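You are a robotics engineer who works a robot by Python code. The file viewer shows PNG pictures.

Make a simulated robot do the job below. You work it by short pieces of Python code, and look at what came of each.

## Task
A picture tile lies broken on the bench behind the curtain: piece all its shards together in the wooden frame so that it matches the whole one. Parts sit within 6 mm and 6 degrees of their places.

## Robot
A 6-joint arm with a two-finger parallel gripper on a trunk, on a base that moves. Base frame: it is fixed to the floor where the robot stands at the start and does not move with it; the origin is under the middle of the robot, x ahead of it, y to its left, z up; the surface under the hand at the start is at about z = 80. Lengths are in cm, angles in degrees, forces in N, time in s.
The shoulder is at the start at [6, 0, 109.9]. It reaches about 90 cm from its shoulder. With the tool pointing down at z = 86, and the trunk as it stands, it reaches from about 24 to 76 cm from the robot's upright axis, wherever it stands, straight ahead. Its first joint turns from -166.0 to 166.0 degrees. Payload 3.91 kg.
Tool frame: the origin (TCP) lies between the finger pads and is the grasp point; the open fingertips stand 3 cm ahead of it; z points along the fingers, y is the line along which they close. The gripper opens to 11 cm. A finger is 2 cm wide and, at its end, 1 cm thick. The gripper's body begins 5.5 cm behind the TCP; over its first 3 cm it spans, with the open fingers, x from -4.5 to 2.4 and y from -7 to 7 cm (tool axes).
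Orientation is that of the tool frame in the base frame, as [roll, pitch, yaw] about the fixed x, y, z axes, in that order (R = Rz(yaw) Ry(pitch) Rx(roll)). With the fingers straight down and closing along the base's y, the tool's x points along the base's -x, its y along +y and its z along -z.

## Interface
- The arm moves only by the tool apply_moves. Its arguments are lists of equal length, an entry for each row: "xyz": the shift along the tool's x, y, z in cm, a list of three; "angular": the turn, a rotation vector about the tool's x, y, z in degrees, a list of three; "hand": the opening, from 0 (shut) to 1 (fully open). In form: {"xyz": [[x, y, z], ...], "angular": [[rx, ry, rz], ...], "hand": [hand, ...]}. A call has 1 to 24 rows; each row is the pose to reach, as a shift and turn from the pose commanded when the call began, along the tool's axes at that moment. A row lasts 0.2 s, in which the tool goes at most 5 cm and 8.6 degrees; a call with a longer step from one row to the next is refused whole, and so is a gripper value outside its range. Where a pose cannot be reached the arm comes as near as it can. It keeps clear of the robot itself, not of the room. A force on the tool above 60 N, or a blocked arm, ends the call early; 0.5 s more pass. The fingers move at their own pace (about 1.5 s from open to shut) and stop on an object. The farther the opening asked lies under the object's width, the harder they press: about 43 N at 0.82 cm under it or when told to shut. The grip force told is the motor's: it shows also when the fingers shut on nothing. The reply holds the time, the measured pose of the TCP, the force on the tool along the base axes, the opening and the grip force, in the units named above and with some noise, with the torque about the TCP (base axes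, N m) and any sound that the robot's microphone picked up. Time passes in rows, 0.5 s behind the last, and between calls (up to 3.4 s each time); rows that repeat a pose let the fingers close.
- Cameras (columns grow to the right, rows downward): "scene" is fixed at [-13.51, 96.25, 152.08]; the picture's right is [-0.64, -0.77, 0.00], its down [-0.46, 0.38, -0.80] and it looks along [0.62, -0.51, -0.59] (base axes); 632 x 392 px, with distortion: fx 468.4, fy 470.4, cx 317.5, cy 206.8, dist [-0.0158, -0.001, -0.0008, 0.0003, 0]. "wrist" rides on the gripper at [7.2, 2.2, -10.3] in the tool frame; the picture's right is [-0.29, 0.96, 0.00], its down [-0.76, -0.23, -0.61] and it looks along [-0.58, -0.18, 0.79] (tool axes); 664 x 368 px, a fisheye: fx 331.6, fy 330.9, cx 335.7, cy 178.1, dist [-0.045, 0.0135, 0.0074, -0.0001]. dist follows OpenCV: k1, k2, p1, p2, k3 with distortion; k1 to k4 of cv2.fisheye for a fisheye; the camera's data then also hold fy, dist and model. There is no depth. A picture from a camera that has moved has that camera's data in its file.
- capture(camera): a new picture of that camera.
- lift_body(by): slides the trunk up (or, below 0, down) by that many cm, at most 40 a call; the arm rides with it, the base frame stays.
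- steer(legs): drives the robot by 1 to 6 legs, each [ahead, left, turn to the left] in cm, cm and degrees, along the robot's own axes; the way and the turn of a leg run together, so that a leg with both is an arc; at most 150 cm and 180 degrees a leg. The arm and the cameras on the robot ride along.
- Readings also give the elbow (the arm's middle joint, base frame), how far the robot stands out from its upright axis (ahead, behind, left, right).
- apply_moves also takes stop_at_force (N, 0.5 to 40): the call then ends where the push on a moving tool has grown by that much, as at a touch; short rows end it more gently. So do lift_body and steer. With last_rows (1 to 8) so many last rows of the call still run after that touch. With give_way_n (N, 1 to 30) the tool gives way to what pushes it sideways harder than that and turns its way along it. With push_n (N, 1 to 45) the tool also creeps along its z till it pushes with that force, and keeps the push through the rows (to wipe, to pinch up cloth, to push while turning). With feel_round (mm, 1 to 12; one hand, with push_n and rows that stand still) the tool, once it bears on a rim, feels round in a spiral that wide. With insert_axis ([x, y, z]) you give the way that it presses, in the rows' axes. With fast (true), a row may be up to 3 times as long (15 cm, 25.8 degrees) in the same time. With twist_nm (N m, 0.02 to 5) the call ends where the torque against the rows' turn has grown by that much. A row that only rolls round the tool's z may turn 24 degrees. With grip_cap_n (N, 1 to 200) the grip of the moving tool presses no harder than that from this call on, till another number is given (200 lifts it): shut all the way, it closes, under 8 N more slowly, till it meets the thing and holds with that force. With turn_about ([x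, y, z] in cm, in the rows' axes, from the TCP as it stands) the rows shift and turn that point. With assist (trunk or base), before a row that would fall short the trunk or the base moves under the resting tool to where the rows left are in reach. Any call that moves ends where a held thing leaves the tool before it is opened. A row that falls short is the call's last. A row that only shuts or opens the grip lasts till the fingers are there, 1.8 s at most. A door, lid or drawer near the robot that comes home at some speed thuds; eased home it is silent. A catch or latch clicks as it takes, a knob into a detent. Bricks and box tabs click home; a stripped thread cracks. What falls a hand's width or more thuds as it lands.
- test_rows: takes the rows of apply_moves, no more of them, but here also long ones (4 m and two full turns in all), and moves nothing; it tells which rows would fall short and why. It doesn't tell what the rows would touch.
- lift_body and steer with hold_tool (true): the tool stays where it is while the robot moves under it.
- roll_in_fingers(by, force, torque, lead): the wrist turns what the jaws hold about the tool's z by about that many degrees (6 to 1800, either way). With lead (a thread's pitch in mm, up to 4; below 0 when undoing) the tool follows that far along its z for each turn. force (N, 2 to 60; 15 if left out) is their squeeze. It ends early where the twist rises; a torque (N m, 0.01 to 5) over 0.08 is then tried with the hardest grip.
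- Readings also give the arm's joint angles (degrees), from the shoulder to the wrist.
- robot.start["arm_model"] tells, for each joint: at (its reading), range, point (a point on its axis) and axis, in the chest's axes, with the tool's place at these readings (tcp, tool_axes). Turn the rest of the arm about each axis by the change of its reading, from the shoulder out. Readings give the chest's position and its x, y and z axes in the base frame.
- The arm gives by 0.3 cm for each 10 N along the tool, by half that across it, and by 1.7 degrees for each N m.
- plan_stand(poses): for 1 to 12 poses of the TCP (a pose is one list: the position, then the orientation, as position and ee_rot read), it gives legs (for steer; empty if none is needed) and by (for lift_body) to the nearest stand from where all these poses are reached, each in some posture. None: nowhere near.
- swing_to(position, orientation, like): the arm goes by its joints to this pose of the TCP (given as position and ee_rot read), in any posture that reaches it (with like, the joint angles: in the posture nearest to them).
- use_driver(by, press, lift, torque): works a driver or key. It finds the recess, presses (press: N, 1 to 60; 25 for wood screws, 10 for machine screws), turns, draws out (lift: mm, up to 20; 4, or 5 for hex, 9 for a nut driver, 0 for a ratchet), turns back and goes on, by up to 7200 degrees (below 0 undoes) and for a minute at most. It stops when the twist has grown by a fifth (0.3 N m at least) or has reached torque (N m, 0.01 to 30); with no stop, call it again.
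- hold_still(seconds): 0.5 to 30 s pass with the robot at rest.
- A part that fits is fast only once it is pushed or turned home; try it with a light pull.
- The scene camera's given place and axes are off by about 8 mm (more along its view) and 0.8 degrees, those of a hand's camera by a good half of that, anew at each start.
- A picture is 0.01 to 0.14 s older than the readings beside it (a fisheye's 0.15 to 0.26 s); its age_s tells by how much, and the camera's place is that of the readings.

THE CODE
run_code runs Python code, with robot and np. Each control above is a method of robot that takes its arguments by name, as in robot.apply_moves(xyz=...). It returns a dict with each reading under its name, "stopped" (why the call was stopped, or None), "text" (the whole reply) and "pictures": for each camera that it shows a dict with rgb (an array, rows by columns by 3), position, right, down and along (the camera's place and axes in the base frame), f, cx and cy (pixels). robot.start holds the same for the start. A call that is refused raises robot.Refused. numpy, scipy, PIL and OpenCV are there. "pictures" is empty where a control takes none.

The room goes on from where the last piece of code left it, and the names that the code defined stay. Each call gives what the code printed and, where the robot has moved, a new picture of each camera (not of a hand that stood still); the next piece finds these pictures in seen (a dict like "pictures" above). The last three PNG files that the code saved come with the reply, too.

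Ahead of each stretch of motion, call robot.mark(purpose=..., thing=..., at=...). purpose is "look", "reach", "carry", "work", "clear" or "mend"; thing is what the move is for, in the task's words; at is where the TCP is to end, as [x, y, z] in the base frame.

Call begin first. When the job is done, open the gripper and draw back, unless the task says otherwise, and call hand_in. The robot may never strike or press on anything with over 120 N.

Request:
begin()

```text
The code runs in /workdir/runs/start0.
time_s: 0.0
position: [45.96, -8.07, 110.78]
ee_rot: [-180.0, -0.1, 180.0]
contact_force: [-0.3, -0.1, 0.0]
wrist_torque: [0.01, 0.0, 0.07]
gripper_width: 11.0
grasp_force: 0.0
joint angles: [11.6, 20.3, 0.0, 88.5, 0.0, 71.2, -11.6]
elbow: [15.51, -1.94, 144.86]
trunk travel left (down, up): [-53.9, 5.1]
robot x, y, heading: [-0.44, 0.4, -0.0]
stands out: [50.5, 29.6, 29.6, 29.6]
chest position: [0.01, -0.01, 109.85]
chest axes: [[1.0, 0.0, -0.0005], [0.0, 1.0, -0.0003], [0.0005, 0.0003, 1.0]]
at 0 s; pictures: scene, wrist
```

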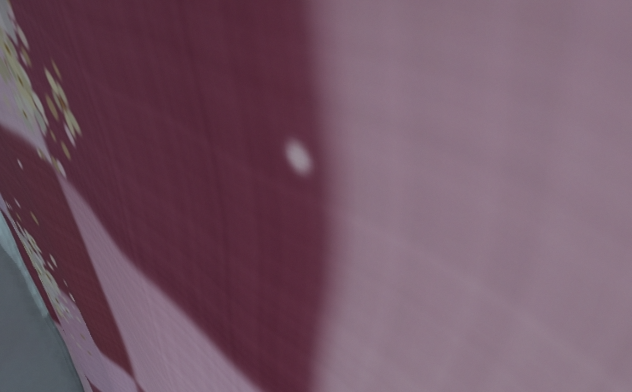

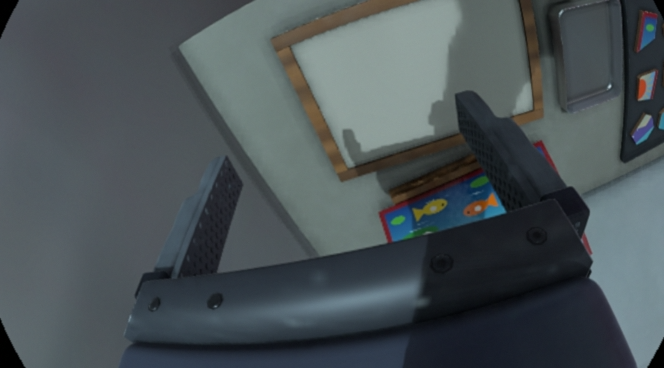

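```python
import numpy as np, cv2
from PIL import Image
s=robot.start
for k,v in s.items():
    if k!='pictures': print(k, v)
for c,p in s['pictures'].items():
    print(c,{k:(v if k!='rgb' else v.shape) for k,v in p.items()})
im=s['pictures']['wrist']['rgb']
Image.fromarray(im).resize((664*2,368*2),Image.LANCZOS).save('a.png')
```

```text
stopped None
text time_s: 0.0
position: [45.96, -8.07, 110.78]
ee_rot: [-180.0, -0.1, 180.0]
contact_force: [-0.3, -0.1, 0.0]
wrist_torque: [0.01, 0.0, 0.07]
gripper_width: 11.0
grasp_force: 0.0
joint angles: [11.6, 20.3, 0.0, 88.5, 0.0, 71.2, -11.6]
elbow: [15.51, -1.94, 144.86]
trunk travel left (down, up): [-53.9, 5.1]
robot x, y, heading: [-0.44, 0.4, -0.0]
stands out: [50.5, 29.6, 29.6, 29.6]
chest position: [0.01, -0.01, 109.85]
chest axes: [[1.0, 0.0, -0.0005], [0.0, 1.0, -0.0003], [0.0005, 0.0003, 1.0]]
time_s 0.0
position [45.96, -8.07, 110.78]
ee_rot [-180.0, -0.1, 180.0]
contact_force [-0.3, -0.1, 0.0]
wrist_torque [0.01, 0.0, 0.07]
gripper_width 11.0
grasp_force 0.0
joint angles [11.6, 20.3, 0.0, 88.5, 0.0, 71.2, -11.6]
elbow [15.51, -1.94, 144.86]
trunk travel left (down, up) [-53.9, 5.1]
robot x, y, heading [-0.44, 0.4, -0.0]
stands out [50.5, 29.6, 29.6, 29.6]
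chest position [0.01, -0.01, 109.85]
chest axes [[1.0, 0.0, -0.0005], [0.0, 1.0, -0.0003], [0.0005, 0.0003, 1.0]]
arm_model {'at': [11.56, 20.33, 0.0, 88.52, 0.0, 71.16, -11.56], 'range': [[-164.0, 164.0], [-84.0, 118.0], [0.0, 0.0], [2.0, 152.0], [-164.0, 164.0], [-115.0, 115.0], [-172.0, 172.0]], 'point': [[5.95, -0.03, -16.54], [5.94, -0.03, 0.02], [9.65, -0.8, 10.26], [15.56, -2.01, 35.2], [24.58, -3.86, 28.89], [45.77, -8.19, 21.52], [45.77, -8.19, 14.52]], 'axis': [[0.0005, 0.0003, -1.0], [0.2004, 0.9797, 0.0004], [0.0, 0.0, 0.0], [0.2004, 0.9797, 0.0004], [0.9274, -0.1896, -0.3225], [0.2004, 0.9797, 0.0003], [0.0005, 0.0002, -1.0]], 'slides': [False, False, False, False, False, False, False], 'tcp': [45.78, -8.18, 1.02], 'tool_axes': [[-1.0, 0.0, -0.0005], [0.0, 1.0, 0.0002], [0.0005, 0.0002, -1.0]]}
scene {'position': array([-13.51,  96.25, 152.08]), 'right': array([-0.638 , -0.7701,  0.    ]), 'down': array([-0.457 ,  0.3786, -0.8048]), 'along': array([ 0.6198, -0.5135, -0.5935]), 'f': 468.4, 'cx': 317.5, 'cy': 206.8, 'fy': 470.4, 'dist': array([-0.0158, -0.001 , -0.0008,  0.0003,  0.    ]), 'model': 'radial', 'age_s': 0.052, 'rgb': (392, 632, 3)}
wrist {'position': array([ 38.88,  -5.92, 121.12]), 'right': array([2.909e-01, 9.568e-01, 6.000e-04]), 'down': array([ 0.7602, -0.2316,  0.6071]), 'along': array([ 0.5809, -0.1762, -0.7947]), 'f': 331.6, 'cx': 335.7, 'cy': 178.1, 'fy': 330.9, 'dist': array([-0.045 ,  0.0135,  0.0074, -0.0001]), 'model': 'fisheye', 'age_s': 0.228, 'rgb': (368, 664, 3)}
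at 0 s; pictures: a.png
```

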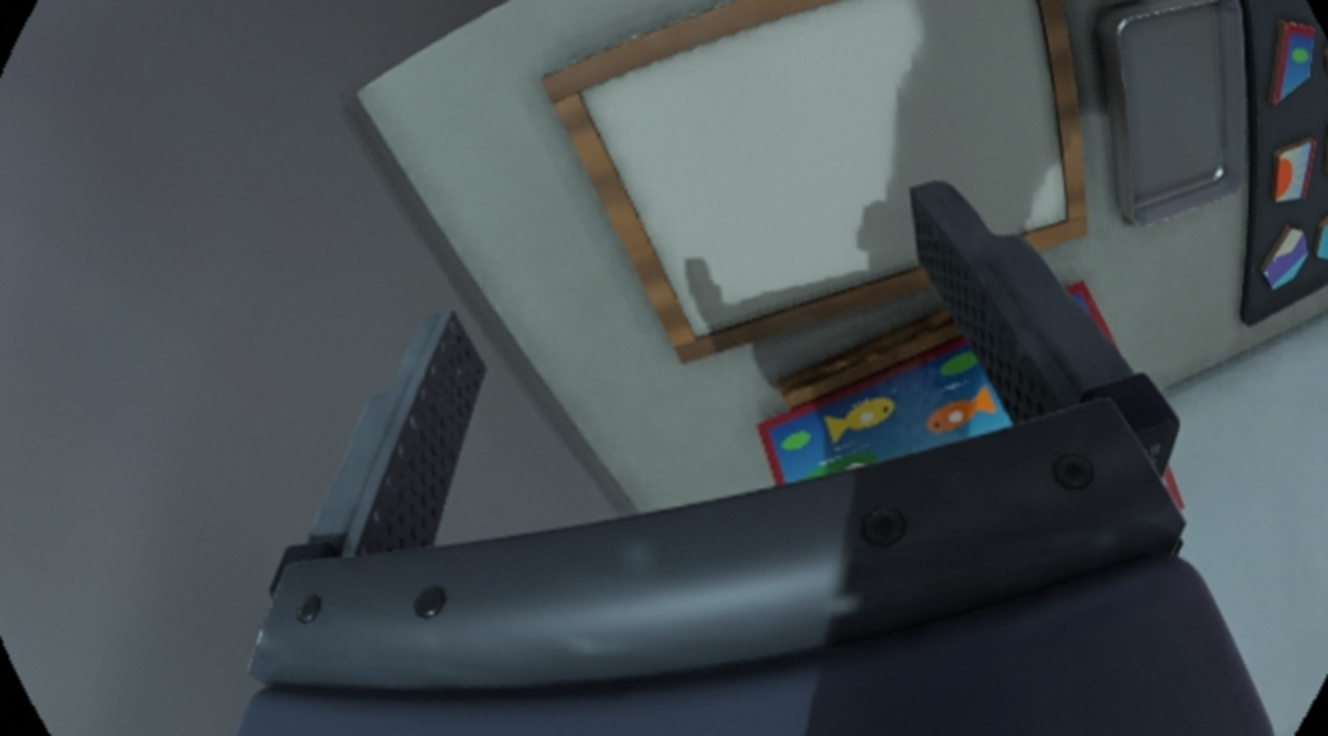

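```python
from scipy.spatial.transform import Rotation as Rot
def proj(p,P):
    P=np.asarray(P,float); d=P-np.asarray(p['position'])
    x=d@p['right'];y=d@p['down'];z=d@p['along']
    r=np.hypot(x,y); th=np.arctan2(r,z); k=p['dist']
    td=th*(1+k[0]*th**2+k[1]*th**4+k[2]*th**6+k[3]*th**8)
    s=td/np.maximum(r,1e-9)
    return np.stack([p['f']*x*s+p['cx'],p['fy']*y*s+p['cy']],-1)
def ray(p,uv):
    uv=np.asarray(uv,float)
    a=(uv[...,0]-p['cx'])/p['f'];b=(uv[...,1]-p['cy'])/p['fy']
    td=np.hypot(a,b);th=td.copy();k=p['dist']
    for i in range(12):
        f=th*(1+k[0]*th**2+k[1]*th**4+k[2]*th**6+k[3]*th**8)-td
        df=1+3*k[0]*th**2+5*k[1]*th**4+7*k[2]*th**6+9*k[3]*th**8
        th=th-f/df
    s=np.sin(th)/np.maximum(td,1e-9)
    return (a*s)[...,None]*p['right']+(b*s)[...,None]*p['down']+np.cos(th)[...,None]*p['along']
def unproj(p,uv,z):
    d=ray(p,uv);t=(z-p['position'][2])/d[...,2]
    return p['position']+d*t[...,None]
def top(p,x0,x1,y0,y1,z,s=20,grid=5,img=None):
    # up=+x, left=+y
    H=int((x1-x0)*s);W=int((y1-y0)*s)
    X=x1-(np.arange(H)+.5)/s;Y=y1-(np.arange(W)+.5)/s
    P=np.stack([X[:,None]+0*Y[None],Y[None]+0*X[:,None],np.full((H,W),float(z))],-1)
    uv=proj(p,P).astype(np.float32)
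    o=cv2.remap(p['rgb'] if img is None else img,uv[...,0],uv[...,1],cv2.INTER_CUBIC)
    if grid:
        for x in np.arange(np.ceil(x0/grid)*grid,x1,grid):
            r=int((x1-x)*s);cv2.line(o,(0,r),(10,r),(255,255,0),1);cv2.putText(o,'%g'%x,(12,r+4),0,.4,(255,255,0),1)
            for y in np.arange(np.ceil(y0/grid)*grid,y1,grid):
                cv2.drawMarker(o,(int((y1-y)*s),r),(255,255,0),0,5)
        for y in np.arange(np.ceil(y0/grid)*grid,y1,grid):
            c=int((y1-y)*s);cv2.putText(o,'%g'%y,(c-8,14),0,.4,(255,255,0),1)
    return o
def save(a,n): Image.fromarray(np.clip(a,0,255).astype(np.uint8)).save(n)
p0=robot.start['pictures']['wrist']
save(top(p0,25,95,-35,60,80,s=12),'a.png')
```

```text
at 0 s; pictures: a.png
```

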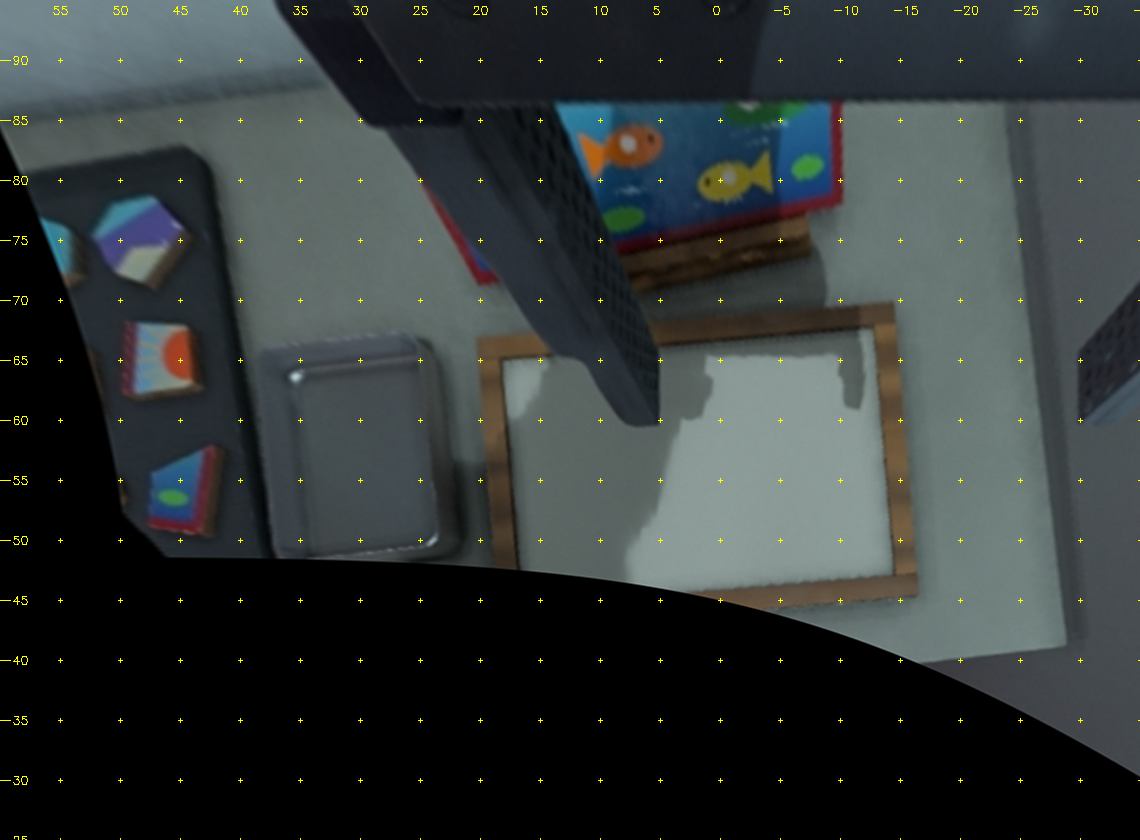

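```python
import pickle
def Rm(e): return Rot.from_euler('xyz',e,degrees=True).as_matrix()
def Rz(a): return Rot.from_euler('z',a,degrees=True).as_matrix()
def Ry(a): return Rot.from_euler('y',a,degrees=True).as_matrix()
RD=np.diag([-1.,1,-1])
def Rdown(yaw): return Rz(yaw)@RD
class S: pass
st=S(); st.p=np.array(robot.start['position'],float); st.R=RD.copy(); st.h=1.0; st.last=robot.start
PICS=[]
def keep(p,r,name):
    q=dict(p); q['tcp']=np.array(r['position']); q['rot']=np.array(r['ee_rot']); q['name']=name; q['width']=r['gripper_width']; PICS.append(q); return q
keep(p0,robot.start,'start')
CAM=np.array([7.2,2.2,-10.3])
def campose(cpos,camyaw,tilt):
    # tilt: forward tilt of the tool about the camera's level axis
    R=Rz(camyaw)@Ry(-tilt)@Rdown(16.9)
    return np.array(cpos,float)-R@CAM,R
def rows_for(way,v=4.0,w=7.0,ease=True):
    # way: list of (p,R,hand); smooth timing along the polyline
    P=[st.p]+[np.array(a[0],float) for a in way];Rs=[st.R]+[a[1] for a in way];Hs=[st.h]+[a[2] for a in way]
    L=[max(np.linalg.norm(P[i+1]-P[i])/v,np.degrees(Rot.from_matrix(Rs[i].T@Rs[i+1]).magnitude())/w,1e-3) for i in range(len(way))]
    c=np.r_[0,np.cumsum(L)];T=c[-1]
    n=int(np.ceil(T))+(2 if ease and T>1.5 else 0); n=max(n,1)
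    wt=np.ones(n)
    if ease and n>=4: wt[0]=wt[-1]=.35;wt[1]=wt[-2]=.75
    s=np.cumsum(wt)/wt.sum()*T
    out=[]
    for t in s:
        i=min(np.searchsorted(c,t-1e-9)-1,len(way)-1);i=max(i,0);u=(t-c[i])/L[i]
        p=P[i]+(P[i+1]-P[i])*u
        R=Rs[i]@Rot.from_rotvec(Rot.from_matrix(Rs[i].T@Rs[i+1]).as_rotvec()*u).as_matrix()
        out.append((p,R,Hs[i+1]))
    return out
def rel(rows):
    return dict(xyz=[(st.R.T@(p-st.p)).round(4).tolist() for p,R,h in rows],angular=[np.degrees(Rot.from_matrix(st.R.T@R).as_rotvec()).round(4).tolist() for p,R,h in rows],hand=[float(h) for p,R,h in rows])
def brief(r):
    print('t',r['time_s'],'pos',r['position'],'rot',r['ee_rot'],'F',r['contact_force'],'w',r['gripper_width'],'gf',r['grasp_force'],'q',r['joint angles'],'base',r['robot x, y, heading'],'stopped',r['stopped'])
def run(rows,**kw):
    r=None
    while rows:
        ch=rows[:24];rows=rows[24:]
        r=robot.apply_moves(**rel(ch),**kw);st.last=r
        if r['stopped']:
            st.p=np.array(r['position'],float);st.R=Rm(r['ee_rot']);st.h=ch[-1][2];print(r['text']);break
        st.p,st.R,st.h=ch[-1]
    brief(r);return r
def go(way,v=4.0,w=7.0,**kw): return run(rows_for(way,v,w),**kw)
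def test(way):
    r=robot.test_rows(**rel(way));print(r['text']);return r
def snap(name):
    r=robot.capture(camera='wrist');p=r['pictures']['wrist'];return keep(p,r if 'position' in r else st.last,name)
def big(p,n='a.png',k=2): Image.fromarray(p['rgb']).resize((664*k,368*k),Image.LANCZOS).save(n)
p,R=campose([48,-2,113],12,29);print(p)
test([(p,R,1)])
```

```text
[ 59.32767303   0.39557053 107.641356  ]
every row is in reach
at 0 s; pictures: scene, wrist
```

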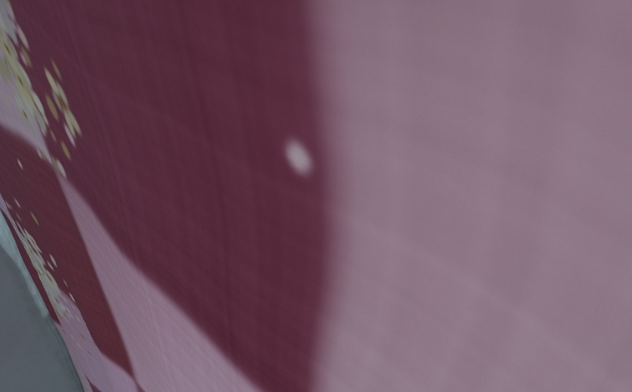

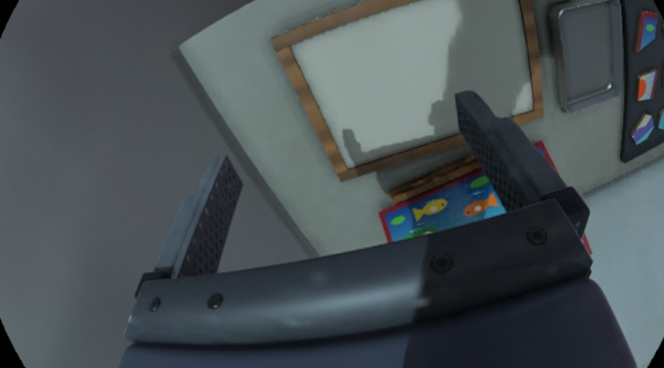

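```python
robot.mark(purpose='look',thing='the whole tile',at=p.round(1).tolist())
r=go([(p,R,1)])
p1=snap('ref');print({k:v for k,v in p1.items() if k!='rgb'})
Image.fromarray(p1['rgb'][::-1,::-1]).resize((664*2,368*2),Image.LANCZOS).save('a.png')
```

```text
t 2.7 pos [59.11, 0.33, 107.78] rot [-170.7, 27.5, -148.8] F [0.3, 0.3, -0.3] w 11.0 gf 0.2 q [2.4, 28.4, 0.0, 88.0, 11.7, 35.8, -39.1] base [-0.44, 0.4, -0.0] stopped None
{'position': array([ 48.03,  -2.1 , 113.04]), 'right': array([-0.21  ,  0.9777, -0.0016]), 'down': array([0.3902, 0.0854, 0.9168]), 'along': array([ 0.8964,  0.1919, -0.3995]), 'f': 331.6, 'cx': 335.7, 'cy': 178.1, 'fy': 330.9, 'dist': array([-0.045 ,  0.0135,  0.0074, -0.0001]), 'model': 'fisheye', 'age_s': 0.206, 'tcp': array([ 59.11,   0.33, 107.78]), 'rot': array([-170.7,   27.5, -148.8]), 'name': 'ref', 'width': 11.0}
at 3 s; pictures: scene, wrist, a.png
```

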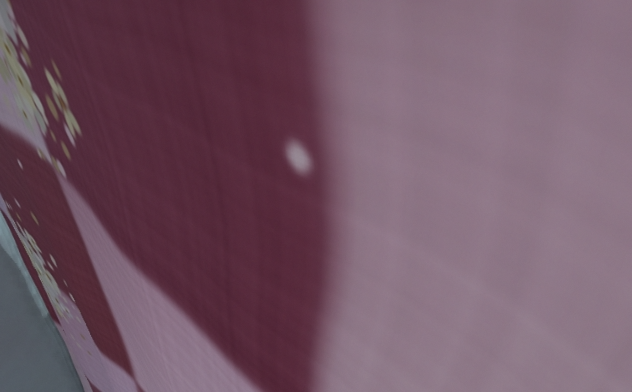

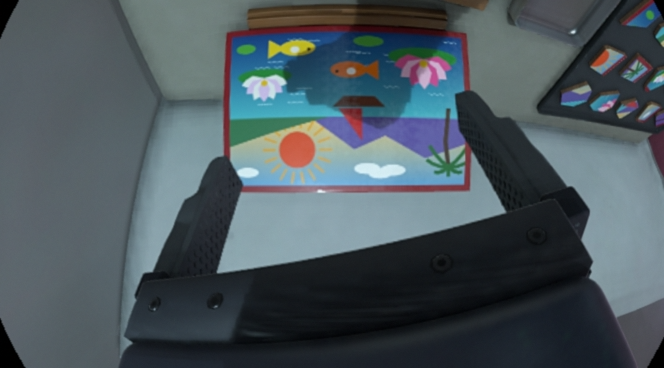

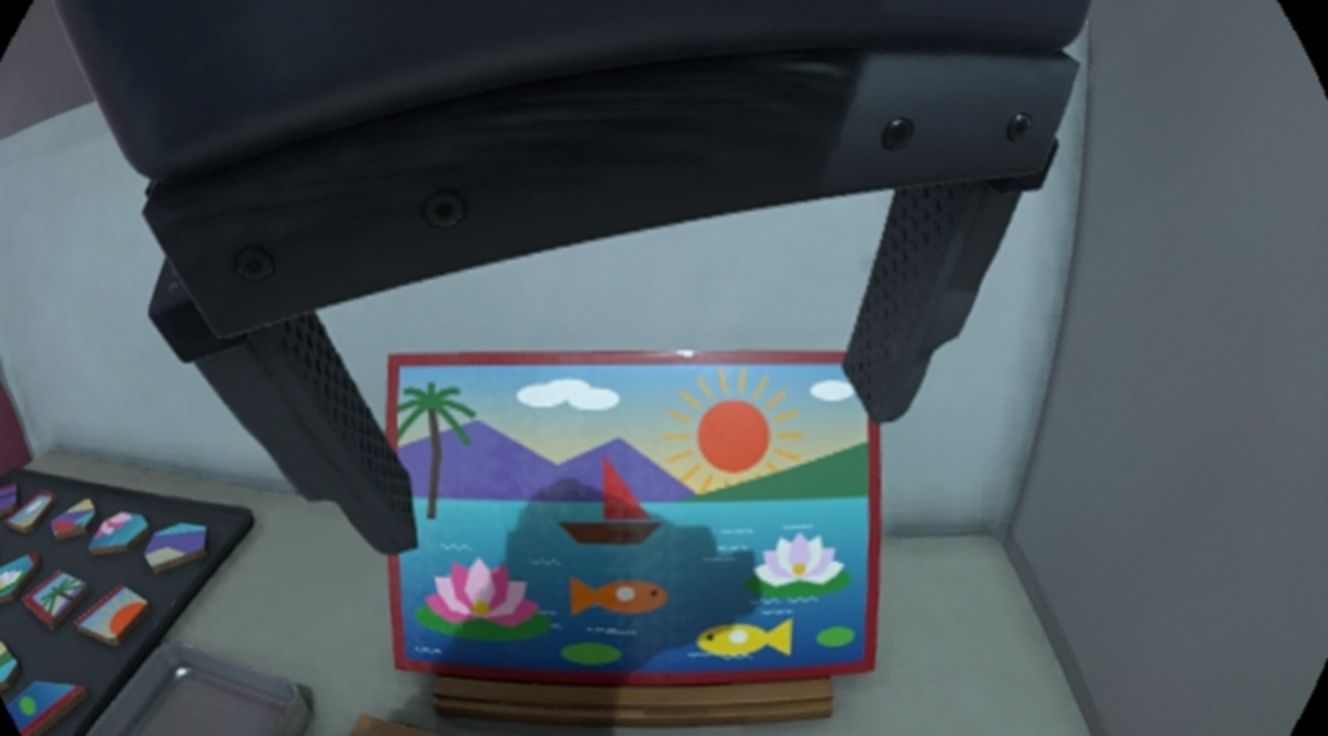

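```python
def snapn(name,n=6):
    ps=[];rs=[]
    for i in range(n):
        r=robot.capture(camera='wrist');ps.append(r['pictures']['wrist']);rs.append(r)
    q=dict(ps[-1]);q['rgb']=np.mean([a['rgb'].astype(float) for a in ps],0).round().astype(np.uint8)
    for k in ['position','right','down','along']: q[k]=np.mean([a[k] for a in ps],0)
    rr=dict(rs[-1])
    rr['position']=np.mean([a['position'] for a in rs],0)
    rr['ee_rot']=Rot.from_euler('xyz',[a['ee_rot'] for a in rs],degrees=True).mean().as_euler('xyz',degrees=True)
    st.last=rs[-1]
    return keep(q,rr,name)
t0=st.last['time_s']
p1=snapn('ref',5);print(p1['position'],p1['tcp'],p1['rot'],t0,st.last['time_s'])
save(top(p1,35,110,-35,115,80,s=9,grid=10),'a.png')
```

```text
Traceback (most recent call last):
  File "code5", line 14, in <module>
    p1=snapn('ref',5);print(p1['position'],p1['tcp'],p1['rot'],t0,st.last['time_s'])
  File "code5", line 9, in snapn
    rr['position']=np.mean([a['position'] for a in rs],0)
                            ~^^^^^^^^^^^^
KeyError: 'position'
at 3 s; pictures: none, as the robot has not moved
```

```python
r=robot.capture(camera='wrist');print(r.keys(),r['text'])
def snapn(name,n=6):
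    ps=[robot.capture(camera='wrist')['pictures']['wrist'] for i in range(n)]
    q=dict(ps[-1]);q['rgb']=np.mean([a['rgb'].astype(float) for a in ps],0).round().astype(np.uint8)
    for k in ['position','right','down','along']: q[k]=np.mean([a[k] for a in ps],0)
    q['sd']=np.std([a['position'] for a in ps],0); q['nz']=np.std([a['rgb'].astype(float) for a in ps],0).mean()
    return keep(q,st.last,name)
p1=snapn('ref',5);print(p1['position'],p1['sd'],p1['nz'])
save(top(p1,35,110,-35,115,80,s=9,grid=10),'a.png')
```

```text
dict_keys(['stopped', 'text', 'taken', 'pictures']) taken
[ 48.03  -2.1  113.04] [0. 0. 0.] 3.259645218887439
at 3 s; pictures: a.png
```

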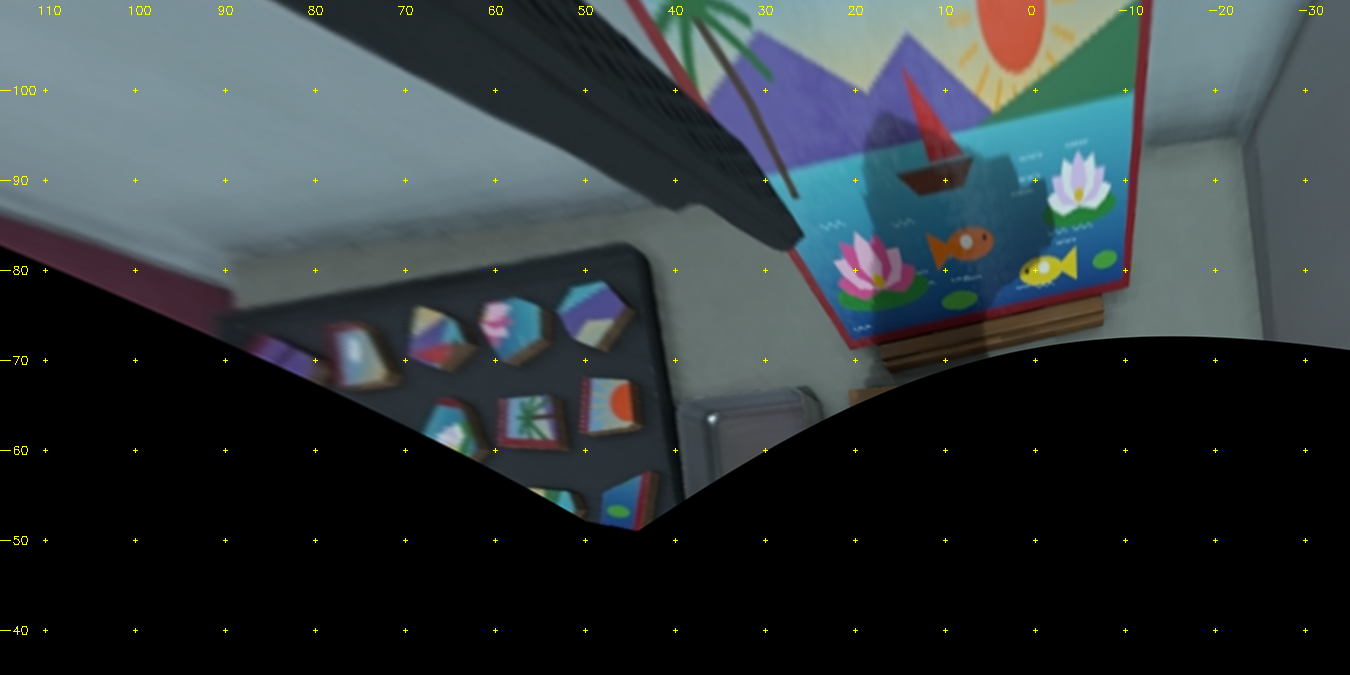

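```python
p,R=campose([37,27,115],4,-10);print(p)
robot.mark(purpose='look',thing='the frame and the shards',at=p.round(1).tolist())
r=go([(p,R,1)])
p2=snapn('mid')
save(top(p2,25,85,-25,75,80,s=13,grid=5),'a.png')
```

```text
[ 42.61277869  27.38052049 103.54915202]
t 6.1 pos [42.52, 27.23, 103.69] rot [177.3, -9.6, -158.8] F [-0.1, 0.3, 0.2] w 11.0 gf 0.1 q [-34.5, 36.5, 0.0, 78.4, 5.0, 73.8, 11.7] base [-0.44, 0.4, -0.0] stopped None
at 6 s; pictures: scene, wrist, a.png
```

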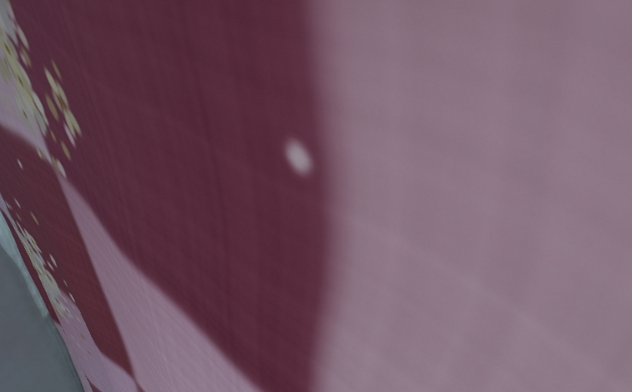

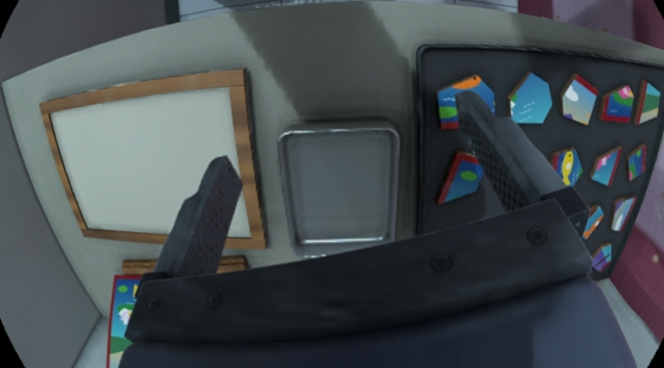

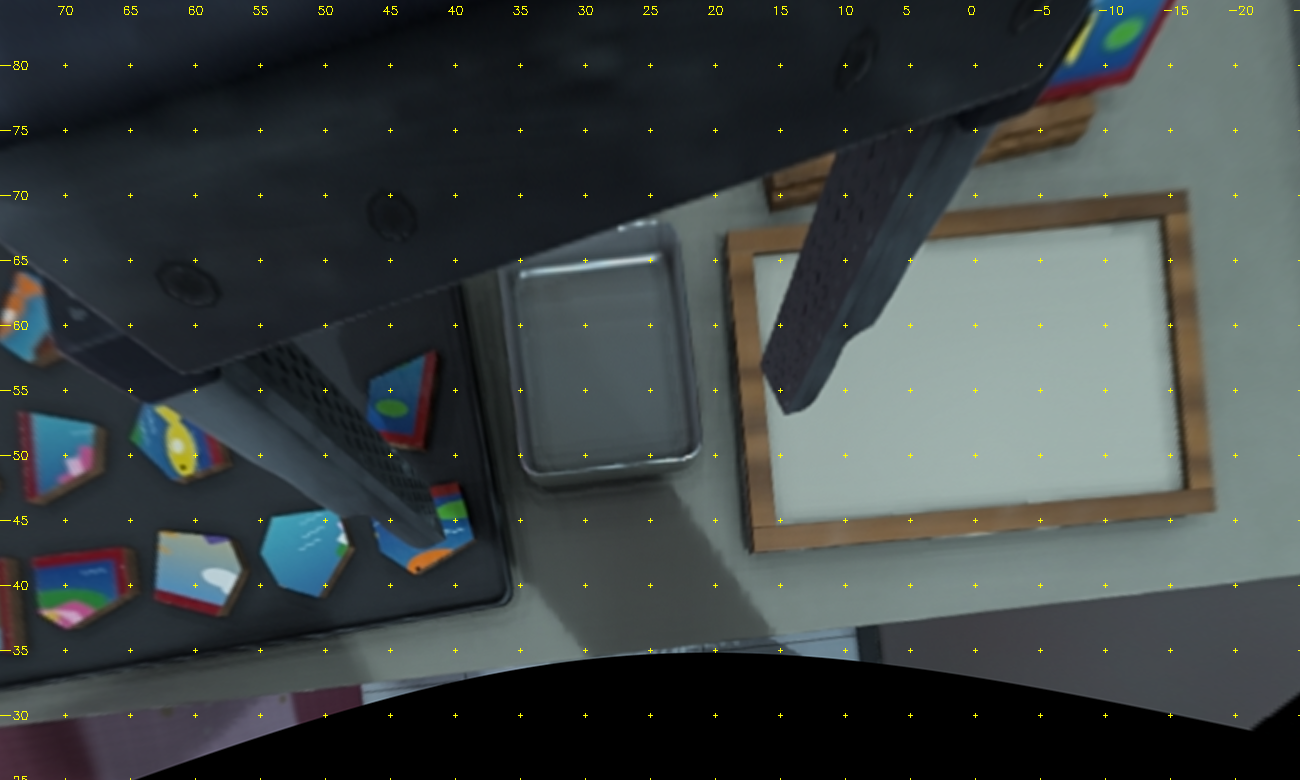

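```python
def sync(r):
    st.last=r;st.p=np.array(r['position'],float);st.R=Rm(r['ee_rot']);brief(r)
robot.mark(purpose='look',thing='the shards',at=[38,70,103.7])
r=robot.steer(legs=[[-0.8,37.0,6]]);print(r['text']);sync(r)
p3=snapn('near')
save(top(p3,28,85,30,100,81.5,s=18,grid=5),'a.png')
```

```text
time_s: 8.7
position: [36.72, 67.28, 103.84]
ee_rot: [177.3, -9.5, -152.8]
contact_force: [0.7, 0.1, 0.1]
wrist_torque: [0.01, 0.0, 0.01]
gripper_width: 11.0
grasp_force: 0.1
joint angles: [-34.5, 36.4, 0.0, 78.5, 5.0, 73.8, 11.7]
elbow: [18.07, 49.09, 141.31]
trunk travel left (down, up): [-53.9, 5.1]
robot x, y, heading: [-2.59, 35.65, 6.1]
stands out: [51.9, 29.6, 34.3, 29.6]
chest position: [-2.65, 36.03, 109.8]
chest axes: [[0.9946, 0.1036, -0.0006], [-0.1036, 0.9946, -0.0012], [0.0005, 0.0012, 1.0]]
t 8.7 pos [36.72, 67.28, 103.84] rot [177.3, -9.5, -152.8] F [0.7, 0.1, 0.1] w 11.0 gf 0.1 q [-34.5, 36.4, 0.0, 78.5, 5.0, 73.8, 11.7] base [-2.59, 35.65, 6.1] stopped None
at 9 s; pictures: scene, wrist, a.png
```

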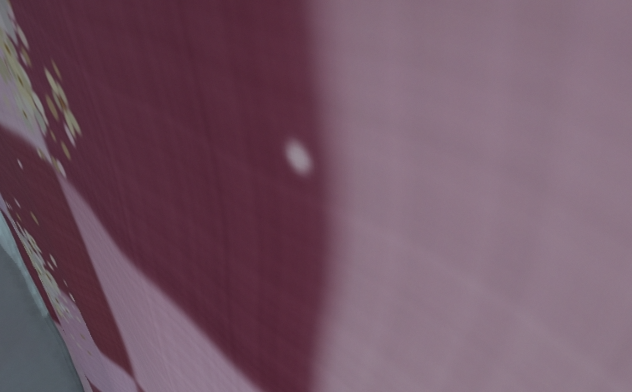

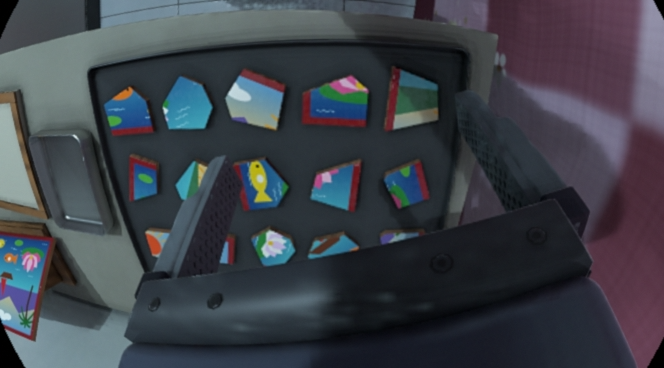

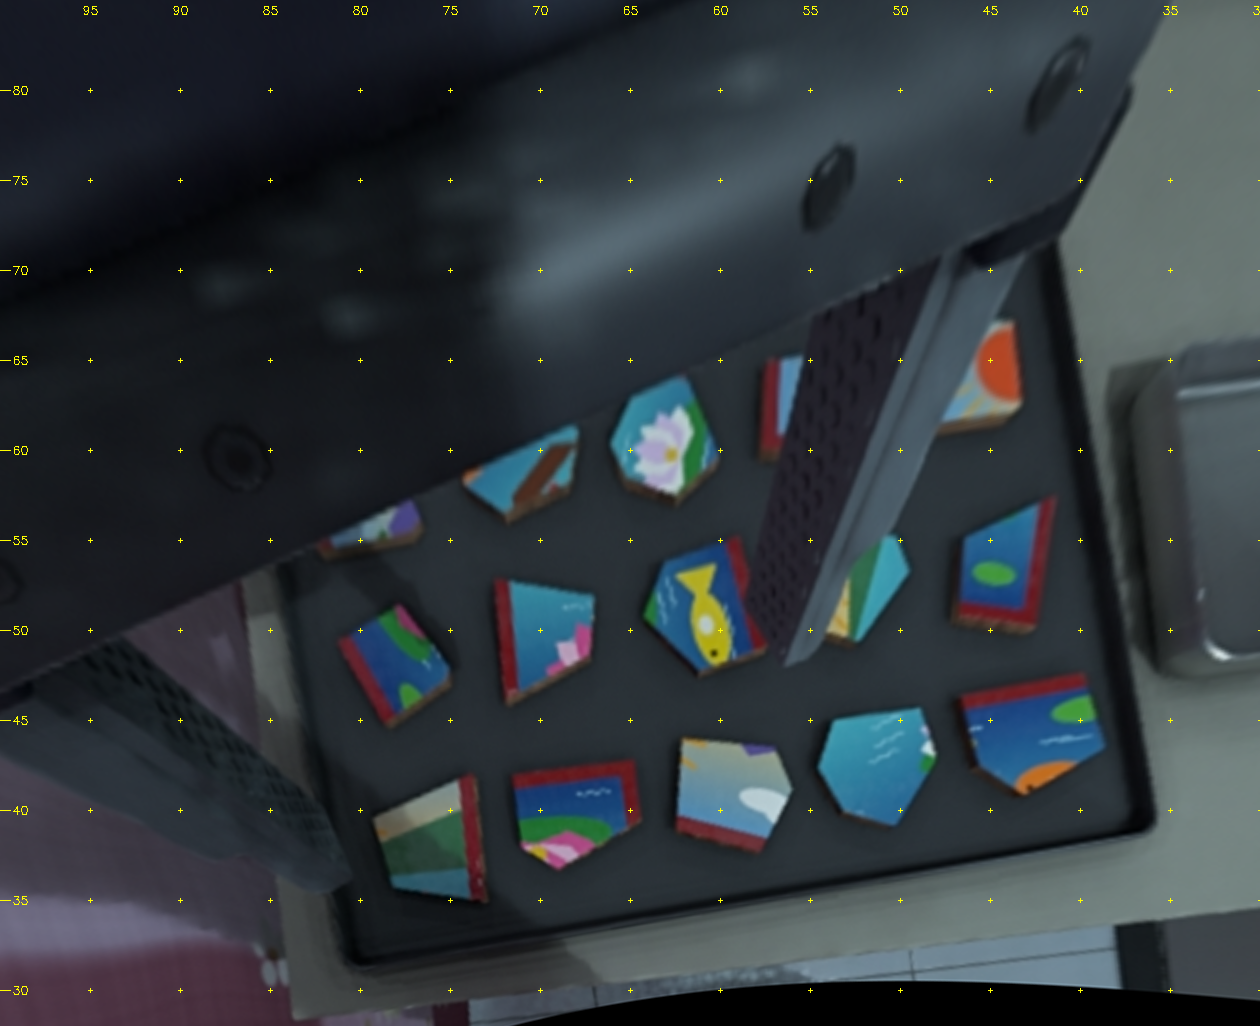

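```python
MASK_OPEN=np.ones((368,664),np.uint8)
cv2.fillPoly(MASK_OPEN,[np.array([(115,368),(120,335),(133,280),(150,268),(180,198),(215,152),(230,152),(247,183),(224,268),(330,252),(420,233),(503,210),(470,168),(452,135),(452,90),(474,87),(497,113),(516,115),(566,186),(580,184),(594,210),(594,270),(642,368)])],0)
yy,xx=np.mgrid[:368,:664];MASK_OPEN[np.hypot(xx-335.7,yy-178)>358]=0
DT=cv2.distanceTransform(np.pad(MASK_OPEN,1),cv2.DIST_L2,5)[1:-1,1:-1]
Cr=np.array([-0.2909,0.9568,0]);Ca=np.array([-0.581,-0.176,0.7947]);Cd=np.cross(Ca,Cr)
def fakecam(p,R):
    q=dict(p0);q['position']=p+R@CAM;q['right']=R@Cr;q['down']=R@Cd;q['along']=R@Ca;return q
def vis(q,P,D=DT):
    uv=proj(q,P);u=np.round(uv).astype(int);ok=(u[:,0]>=0)&(u[:,0]<664)&(u[:,1]>=0)&(u[:,1]<368)
    d=np.zeros(len(P));d[ok]=D[u[ok,1],u[ok,0]];return d
cs=[(52,52),(64.5,46),(62.5,54),(60.5,63),(59.5,71),(57.5,79.5),(74,47),(72,56),(71,64),(69,73),(68,81)]
an=np.linspace(0,2*np.pi,12,endpoint=False)
PP=np.array([[x+3.8*np.cos(a),y+3.8*np.sin(a),81.5] for x,y in cs for a in an])
def reach(p,R,base=None):
    b=np.array(st.last['robot x, y, heading'][:2]) if base is None else np.array(base)
    wv=p-R[:,2]*20.5;r=np.linalg.norm(wv[:2]-b)-6;return np.hypot(r,wv[2]-109.8)
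res=[]
for cx in range(44,62,2):
  for cy in range(54,74,2):
    for cz in (110,113,116,119):
      for cyaw in (-20,-10,0,10,20):
        for tl in (-15,-10,-5,0,5):
            p,R=campose([cx,cy,cz],cyaw,tl)
            if reach(p,R)>68.5: continue
            q=fakecam(p,R);d=vis(q,PP)
            res.append(((d>2).mean(),-np.linalg.norm(PP-q['position'],axis=1).mean(),cx,cy,cz,cyaw,tl))
res.sort(reverse=True);print(np.round(res[:10],2))
```

```text
[[  0.95 -42.51  46.    72.   116.     0.     5.  ]
 [  0.95 -44.23  48.    72.   119.     0.     0.  ]
 [  0.95 -44.65  46.    70.   119.     0.     5.  ]
 [  0.95 -45.23  44.    68.   119.    10.     0.  ]
 [  0.95 -45.85  44.    72.   119.    10.     5.  ]
 [  0.95 -45.85  44.    72.   119.     0.     5.  ]
 [  0.94 -40.09  46.    72.   113.     0.     5.  ]
 [  0.94 -43.41  44.    72.   116.    10.     5.  ]
 [  0.94 -43.41  44.    72.   116.     0.     5.  ]
 [  0.94 -44.23  48.    72.   119.    10.     0.  ]]
at 9 s; pictures: none, as the robot has not moved
```

```python
res=[]
PP=np.array([[x+3.4*np.cos(a),y+3.4*np.sin(a),81.5] for x,y in cs for a in an])
for cx in range(42,62,2):
  for cy in range(60,78,2):
    for cz in (107,110,113,116):
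      for cyaw in (-30,-20,-10,0,10,20):
        for tl in (-10,-5,0,5,10):
            p,R=campose([cx,cy,cz],cyaw,tl)
            if reach(p,R)>68.5: continue
            q=fakecam(p,R);d=vis(q,PP)
            res.append(((d>1).mean()-0.004*np.linalg.norm(PP-q['position'],axis=1).mean(),cx,cy,cz,cyaw,tl))
res.sort(reverse=True)
for a in res[:8]:
    p,R=campose(a[1:4],a[4],a[5]);q=fakecam(p,R);print(np.round(a,2),p.round(1),(vis(q,PP)>1).reshape(-1,12).sum(1))
```

```text
[  0.8  46.   76.  107.    0.   10. ] [55.2 76.  98.2] [10 12 12 12 12 12 12 10  9 12 12]
[  0.79  44.    76.   116.     0.    10.  ] [ 53.2  76.  107.2] [ 8 12 12 12 12 12 12 12 12 12 12]
[  0.79  42.    74.   113.     0.    10.  ] [ 51.2  74.  104.2] [12 12 12 12 12 12 12  7 12 12 12]
[  0.79  46.    76.   110.     0.    10.  ] [ 55.2  76.  101.2] [ 8 12 12 12 12 11 12 12 10 12 12]
[  0.79  42.    74.   116.     0.    10.  ] [ 51.2  74.  107.2] [10 12 12 12 12 12 12 10 12 12 12]
[  0.79  44.    72.   116.     0.     5.  ] [ 52.4  72.  106.4] [11 12 12 12 12 12 12  8 12 12 12]
[  0.79  42.    76.   116.     0.    10.  ] [ 51.2  76.  107.2] [10 12 12 12 12 12 12 10 12 12 12]
[  0.79  44.    74.   116.     0.     5.  ] [ 52.4  74.  106.4] [12 12 12 12 12 12 12  7 12 12 12]
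at 9 s; pictures: none, as the robot has not moved
```

```python
p,R=campose([45,75,110],0,10)
robot.mark(purpose='look',thing='the shards',at=p.round(1).tolist())
r=go([(p,R,1)])
p4=snapn('far')
save(top(p4,42,88,30,100,81.5,s=18,grid=5),'a.png')
```

```text
t 10.8 pos [54.21, 74.93, 101.1] rot [-176.9, 9.4, -163.0] F [0.1, -0.5, -0.4] w 11.0 gf 0.0 q [-33.2, 57.0, 0.0, 46.5, -6.8, 68.9, 24.4] base [-2.59, 35.64, 6.1] stopped None
at 11 s; pictures: scene, wrist, a.png
```

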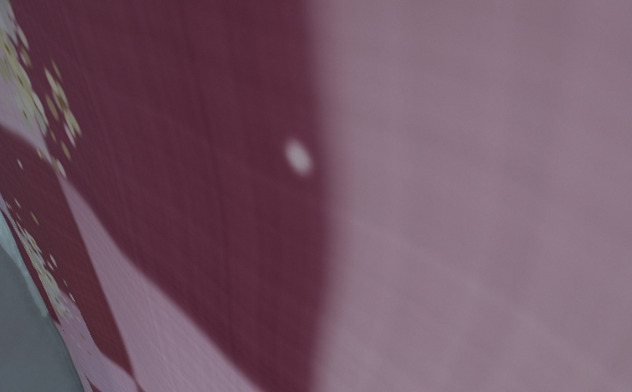

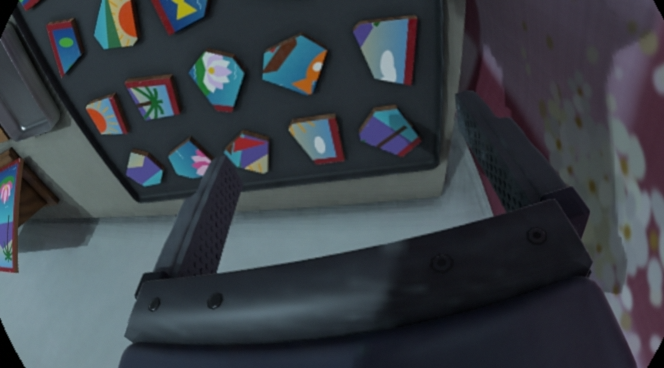

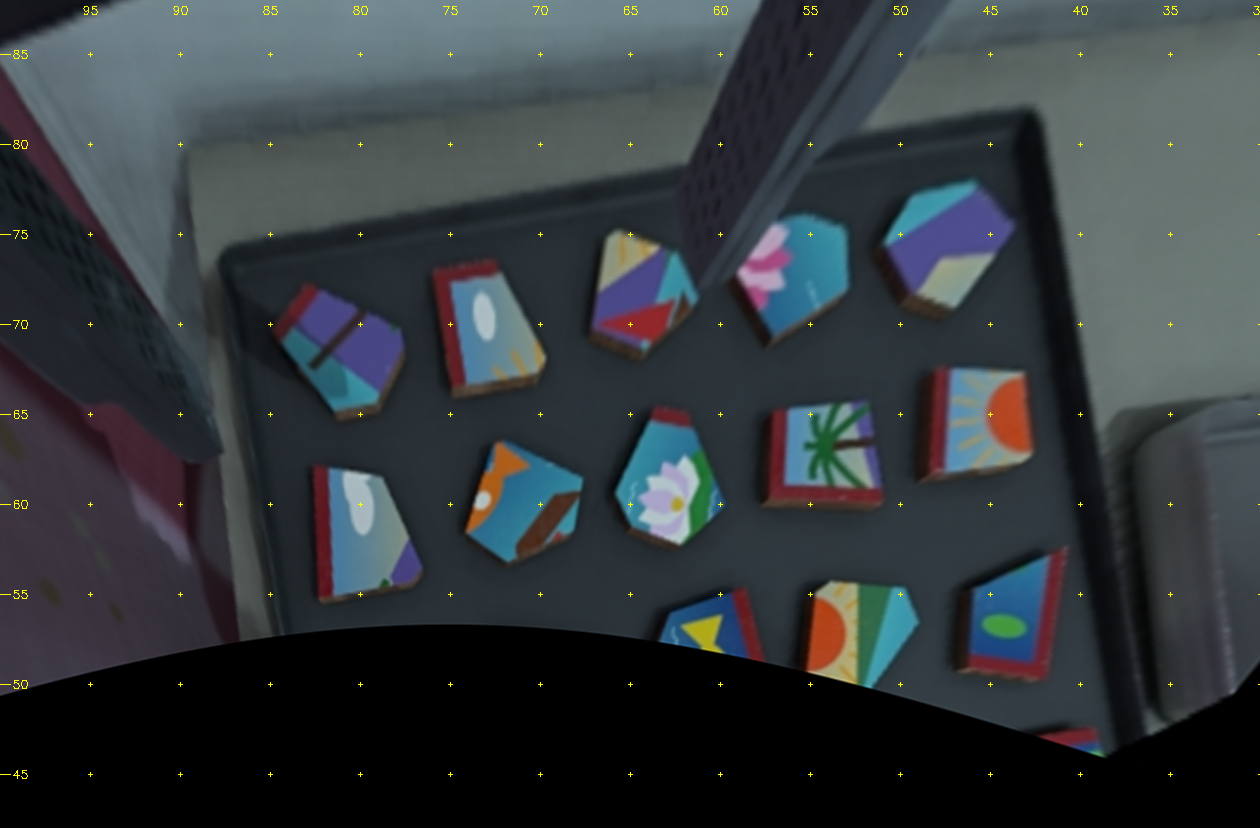

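```python
def crop(p,u0,u1,v0,v1,k=5,step=10):
    im=cv2.resize(p['rgb'][v0:v1,u0:u1],None,fx=k,fy=k,interpolation=cv2.INTER_CUBIC)
    for u in range((u0//step+1)*step,u1,step):
        x=int((u-u0+.5)*k);cv2.line(im,(x,0),(x,6),(255,255,0),1);cv2.putText(im,str(u),(x-10,18),0,.35,(255,255,0),1)
    for v in range((v0//step+1)*step,v1,step):
        y=int((v-v0+.5)*k);cv2.line(im,(0,y),(6,y),(255,255,0),1);cv2.putText(im,str(v),(8,y+4),0,.35,(255,255,0),1)
    return im
save(crop(p1,210,485,15,205),'a.png')
```

```text
at 11 s; pictures: a.png
```

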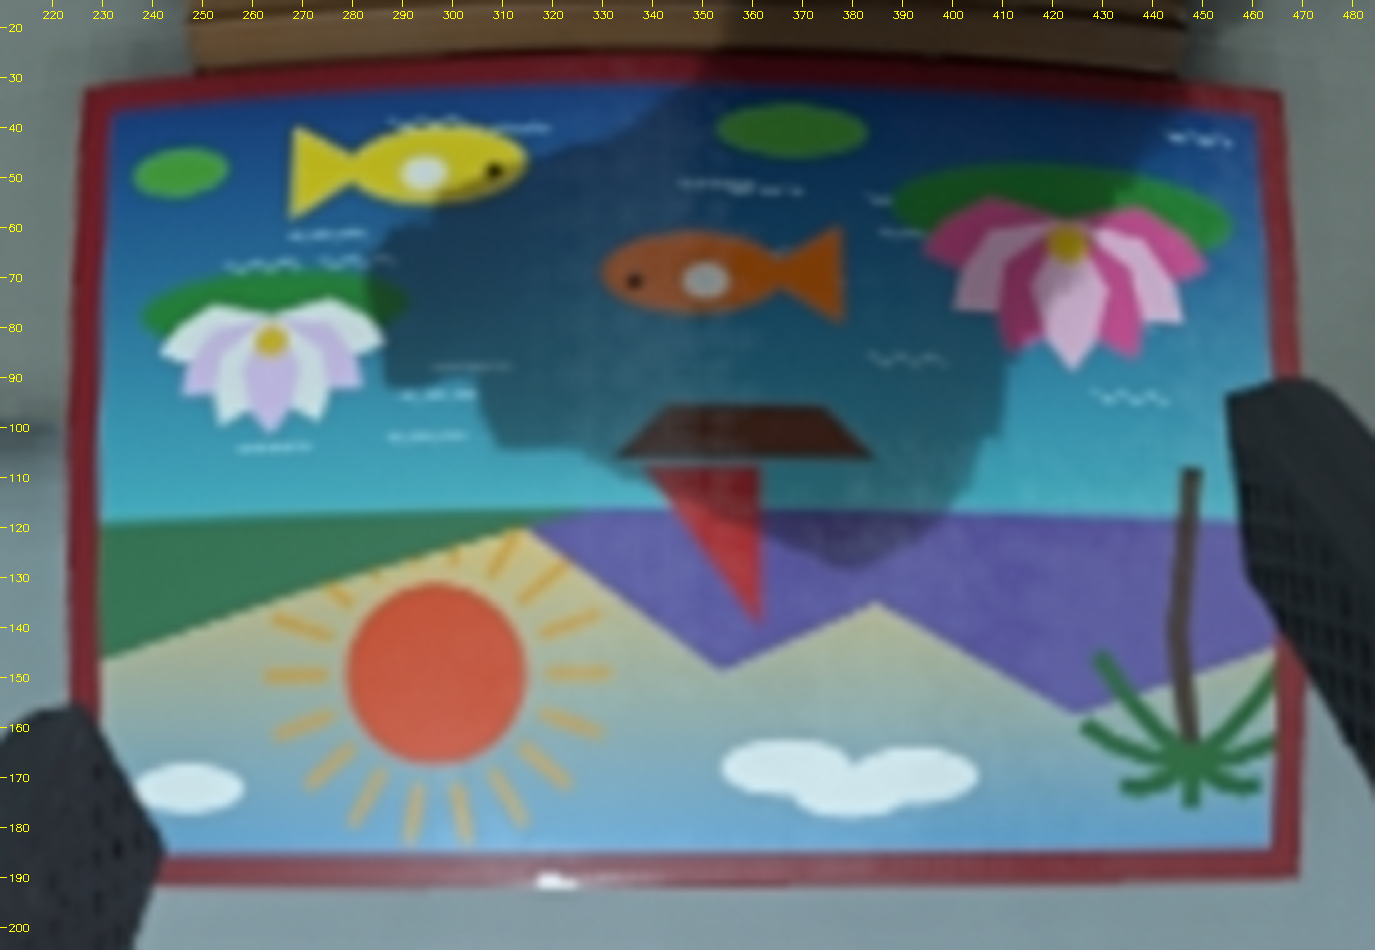

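```python
from scipy.optimize import least_squares, minimize
from scipy.ndimage import map_coordinates, gaussian_filter
def c2p(x,y): return (210+x/5-.5,15+y/5-.5)
W=30.
obsC={(1,0):c2p(85,90),(0,0):c2p(1282,93),(0,1):c2p(1299,879)}
obsE=[('top',c2p(160,884)),('top',c2p(700,887)),('top',c2p(1000,884)),('r',c2p(70,700)),('r',c2p(68,500)),('r',c2p(74,250)),('l',c2p(1299,370)),('l',c2p(1305,720))]
def plane(x):
    R=Rot.from_rotvec(x[3:6]).as_matrix();return x[:3],R
def topl(p,x,uv):
    o,R=plane(x);d=ray(p,np.array(uv));n=R[:,2];t=((o-p['position'])@n)/(d@n);Q=p['position']+d*np.asarray(t)[...,None]-o;return Q@R[:,:2]
def f(x):
    H=x[6];e=[]
    for k,uv in obsC.items(): e+=list(topl(p1,x,uv)-[(k[0]-.5)*W,(k[1]-.5)*H])
    for k,uv in obsE:
        q=topl(p1,x,uv);e.append({'top':q[1]-H/2,'r':q[0]-W/2,'l':q[0]+W/2}[k])
    return e
R0=Rz(12)@np.array([[0,-1,0],[.7,0,.7],[-.7,0,.7]]).T
s=least_squares(f,np.r_[78,5,88,Rot.from_matrix(R0).as_rotvec(),20]);xr=s.x;print(xr,np.round(s.fun,2));print(plane(xr)[1])
def refimg(p,x,sc=30,m=1):
    o,R=plane(x);H=20
    U=(np.arange(int((W+2*m)*sc))+.5)/sc-W/2-m;V=H/2+m-(np.arange(int((H+2*m)*sc))+.5)/sc
    P=o+U[None,:,None]*R[:,0]+V[:,None,None]*R[:,1]
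    uv=proj(p,P).astype(np.float32);return cv2.remap(p['rgb'],uv[...,0],uv[...,1],cv2.INTER_CUBIC)
save(refimg(p1,xr,36),'a.png');save(refimg(p0,xr,20),'b.png')
```

```text
[78.0202854   5.75298087 90.45185672  0.8822492  -0.70293594 -1.21268771
 19.93200073] [-0.01 -0.   -0.02  0.   -0.   -0.02 -0.03  0.03  0.01 -0.02  0.    0.03
  0.04 -0.02]
[[ 2.22637583e-01  4.84154252e-01 -8.46183885e-01]
 [-9.74901181e-01  1.10173727e-01 -1.93466890e-01]
 [-4.40585043e-04  8.68018669e-01  4.96531365e-01]]
at 11 s; pictures: a.png, b.png
```

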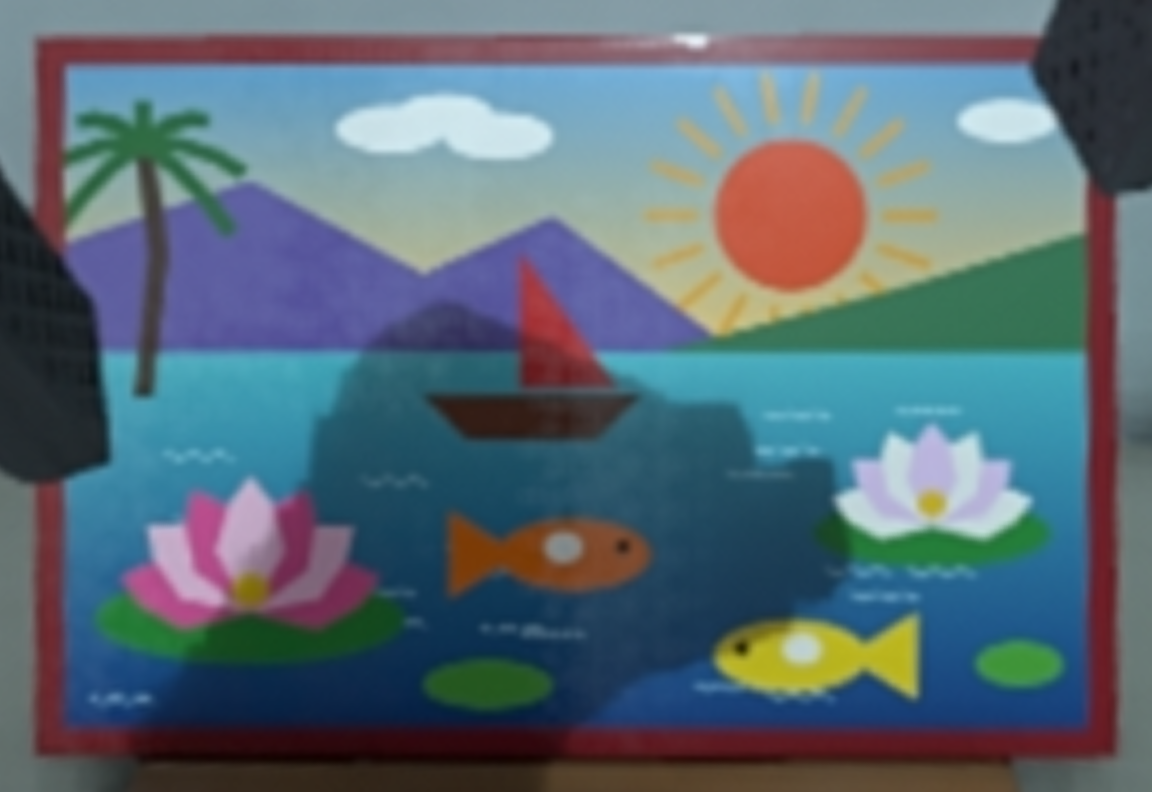

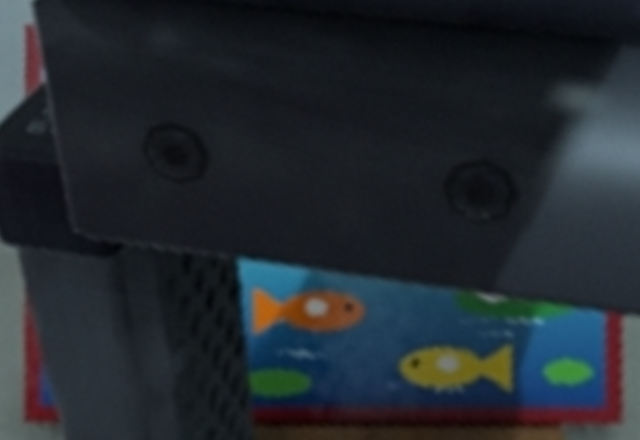

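```python
def gam(a,g=.75): return (255*(np.clip(a,0,255)/255.)**g).astype(np.uint8)
save(gam(top(p3,33,57,36,83,81.5,s=30,grid=0)),'a.png')
save(gam(top(p4,48,80,39,86,81.5,s=30,grid=0)),'b.png')
save(gam(top(p1,48,80,39,86,81.5,s=30,grid=0)),'c.png')
```

```text
at 11 s; pictures: a.png, b.png, c.png
```

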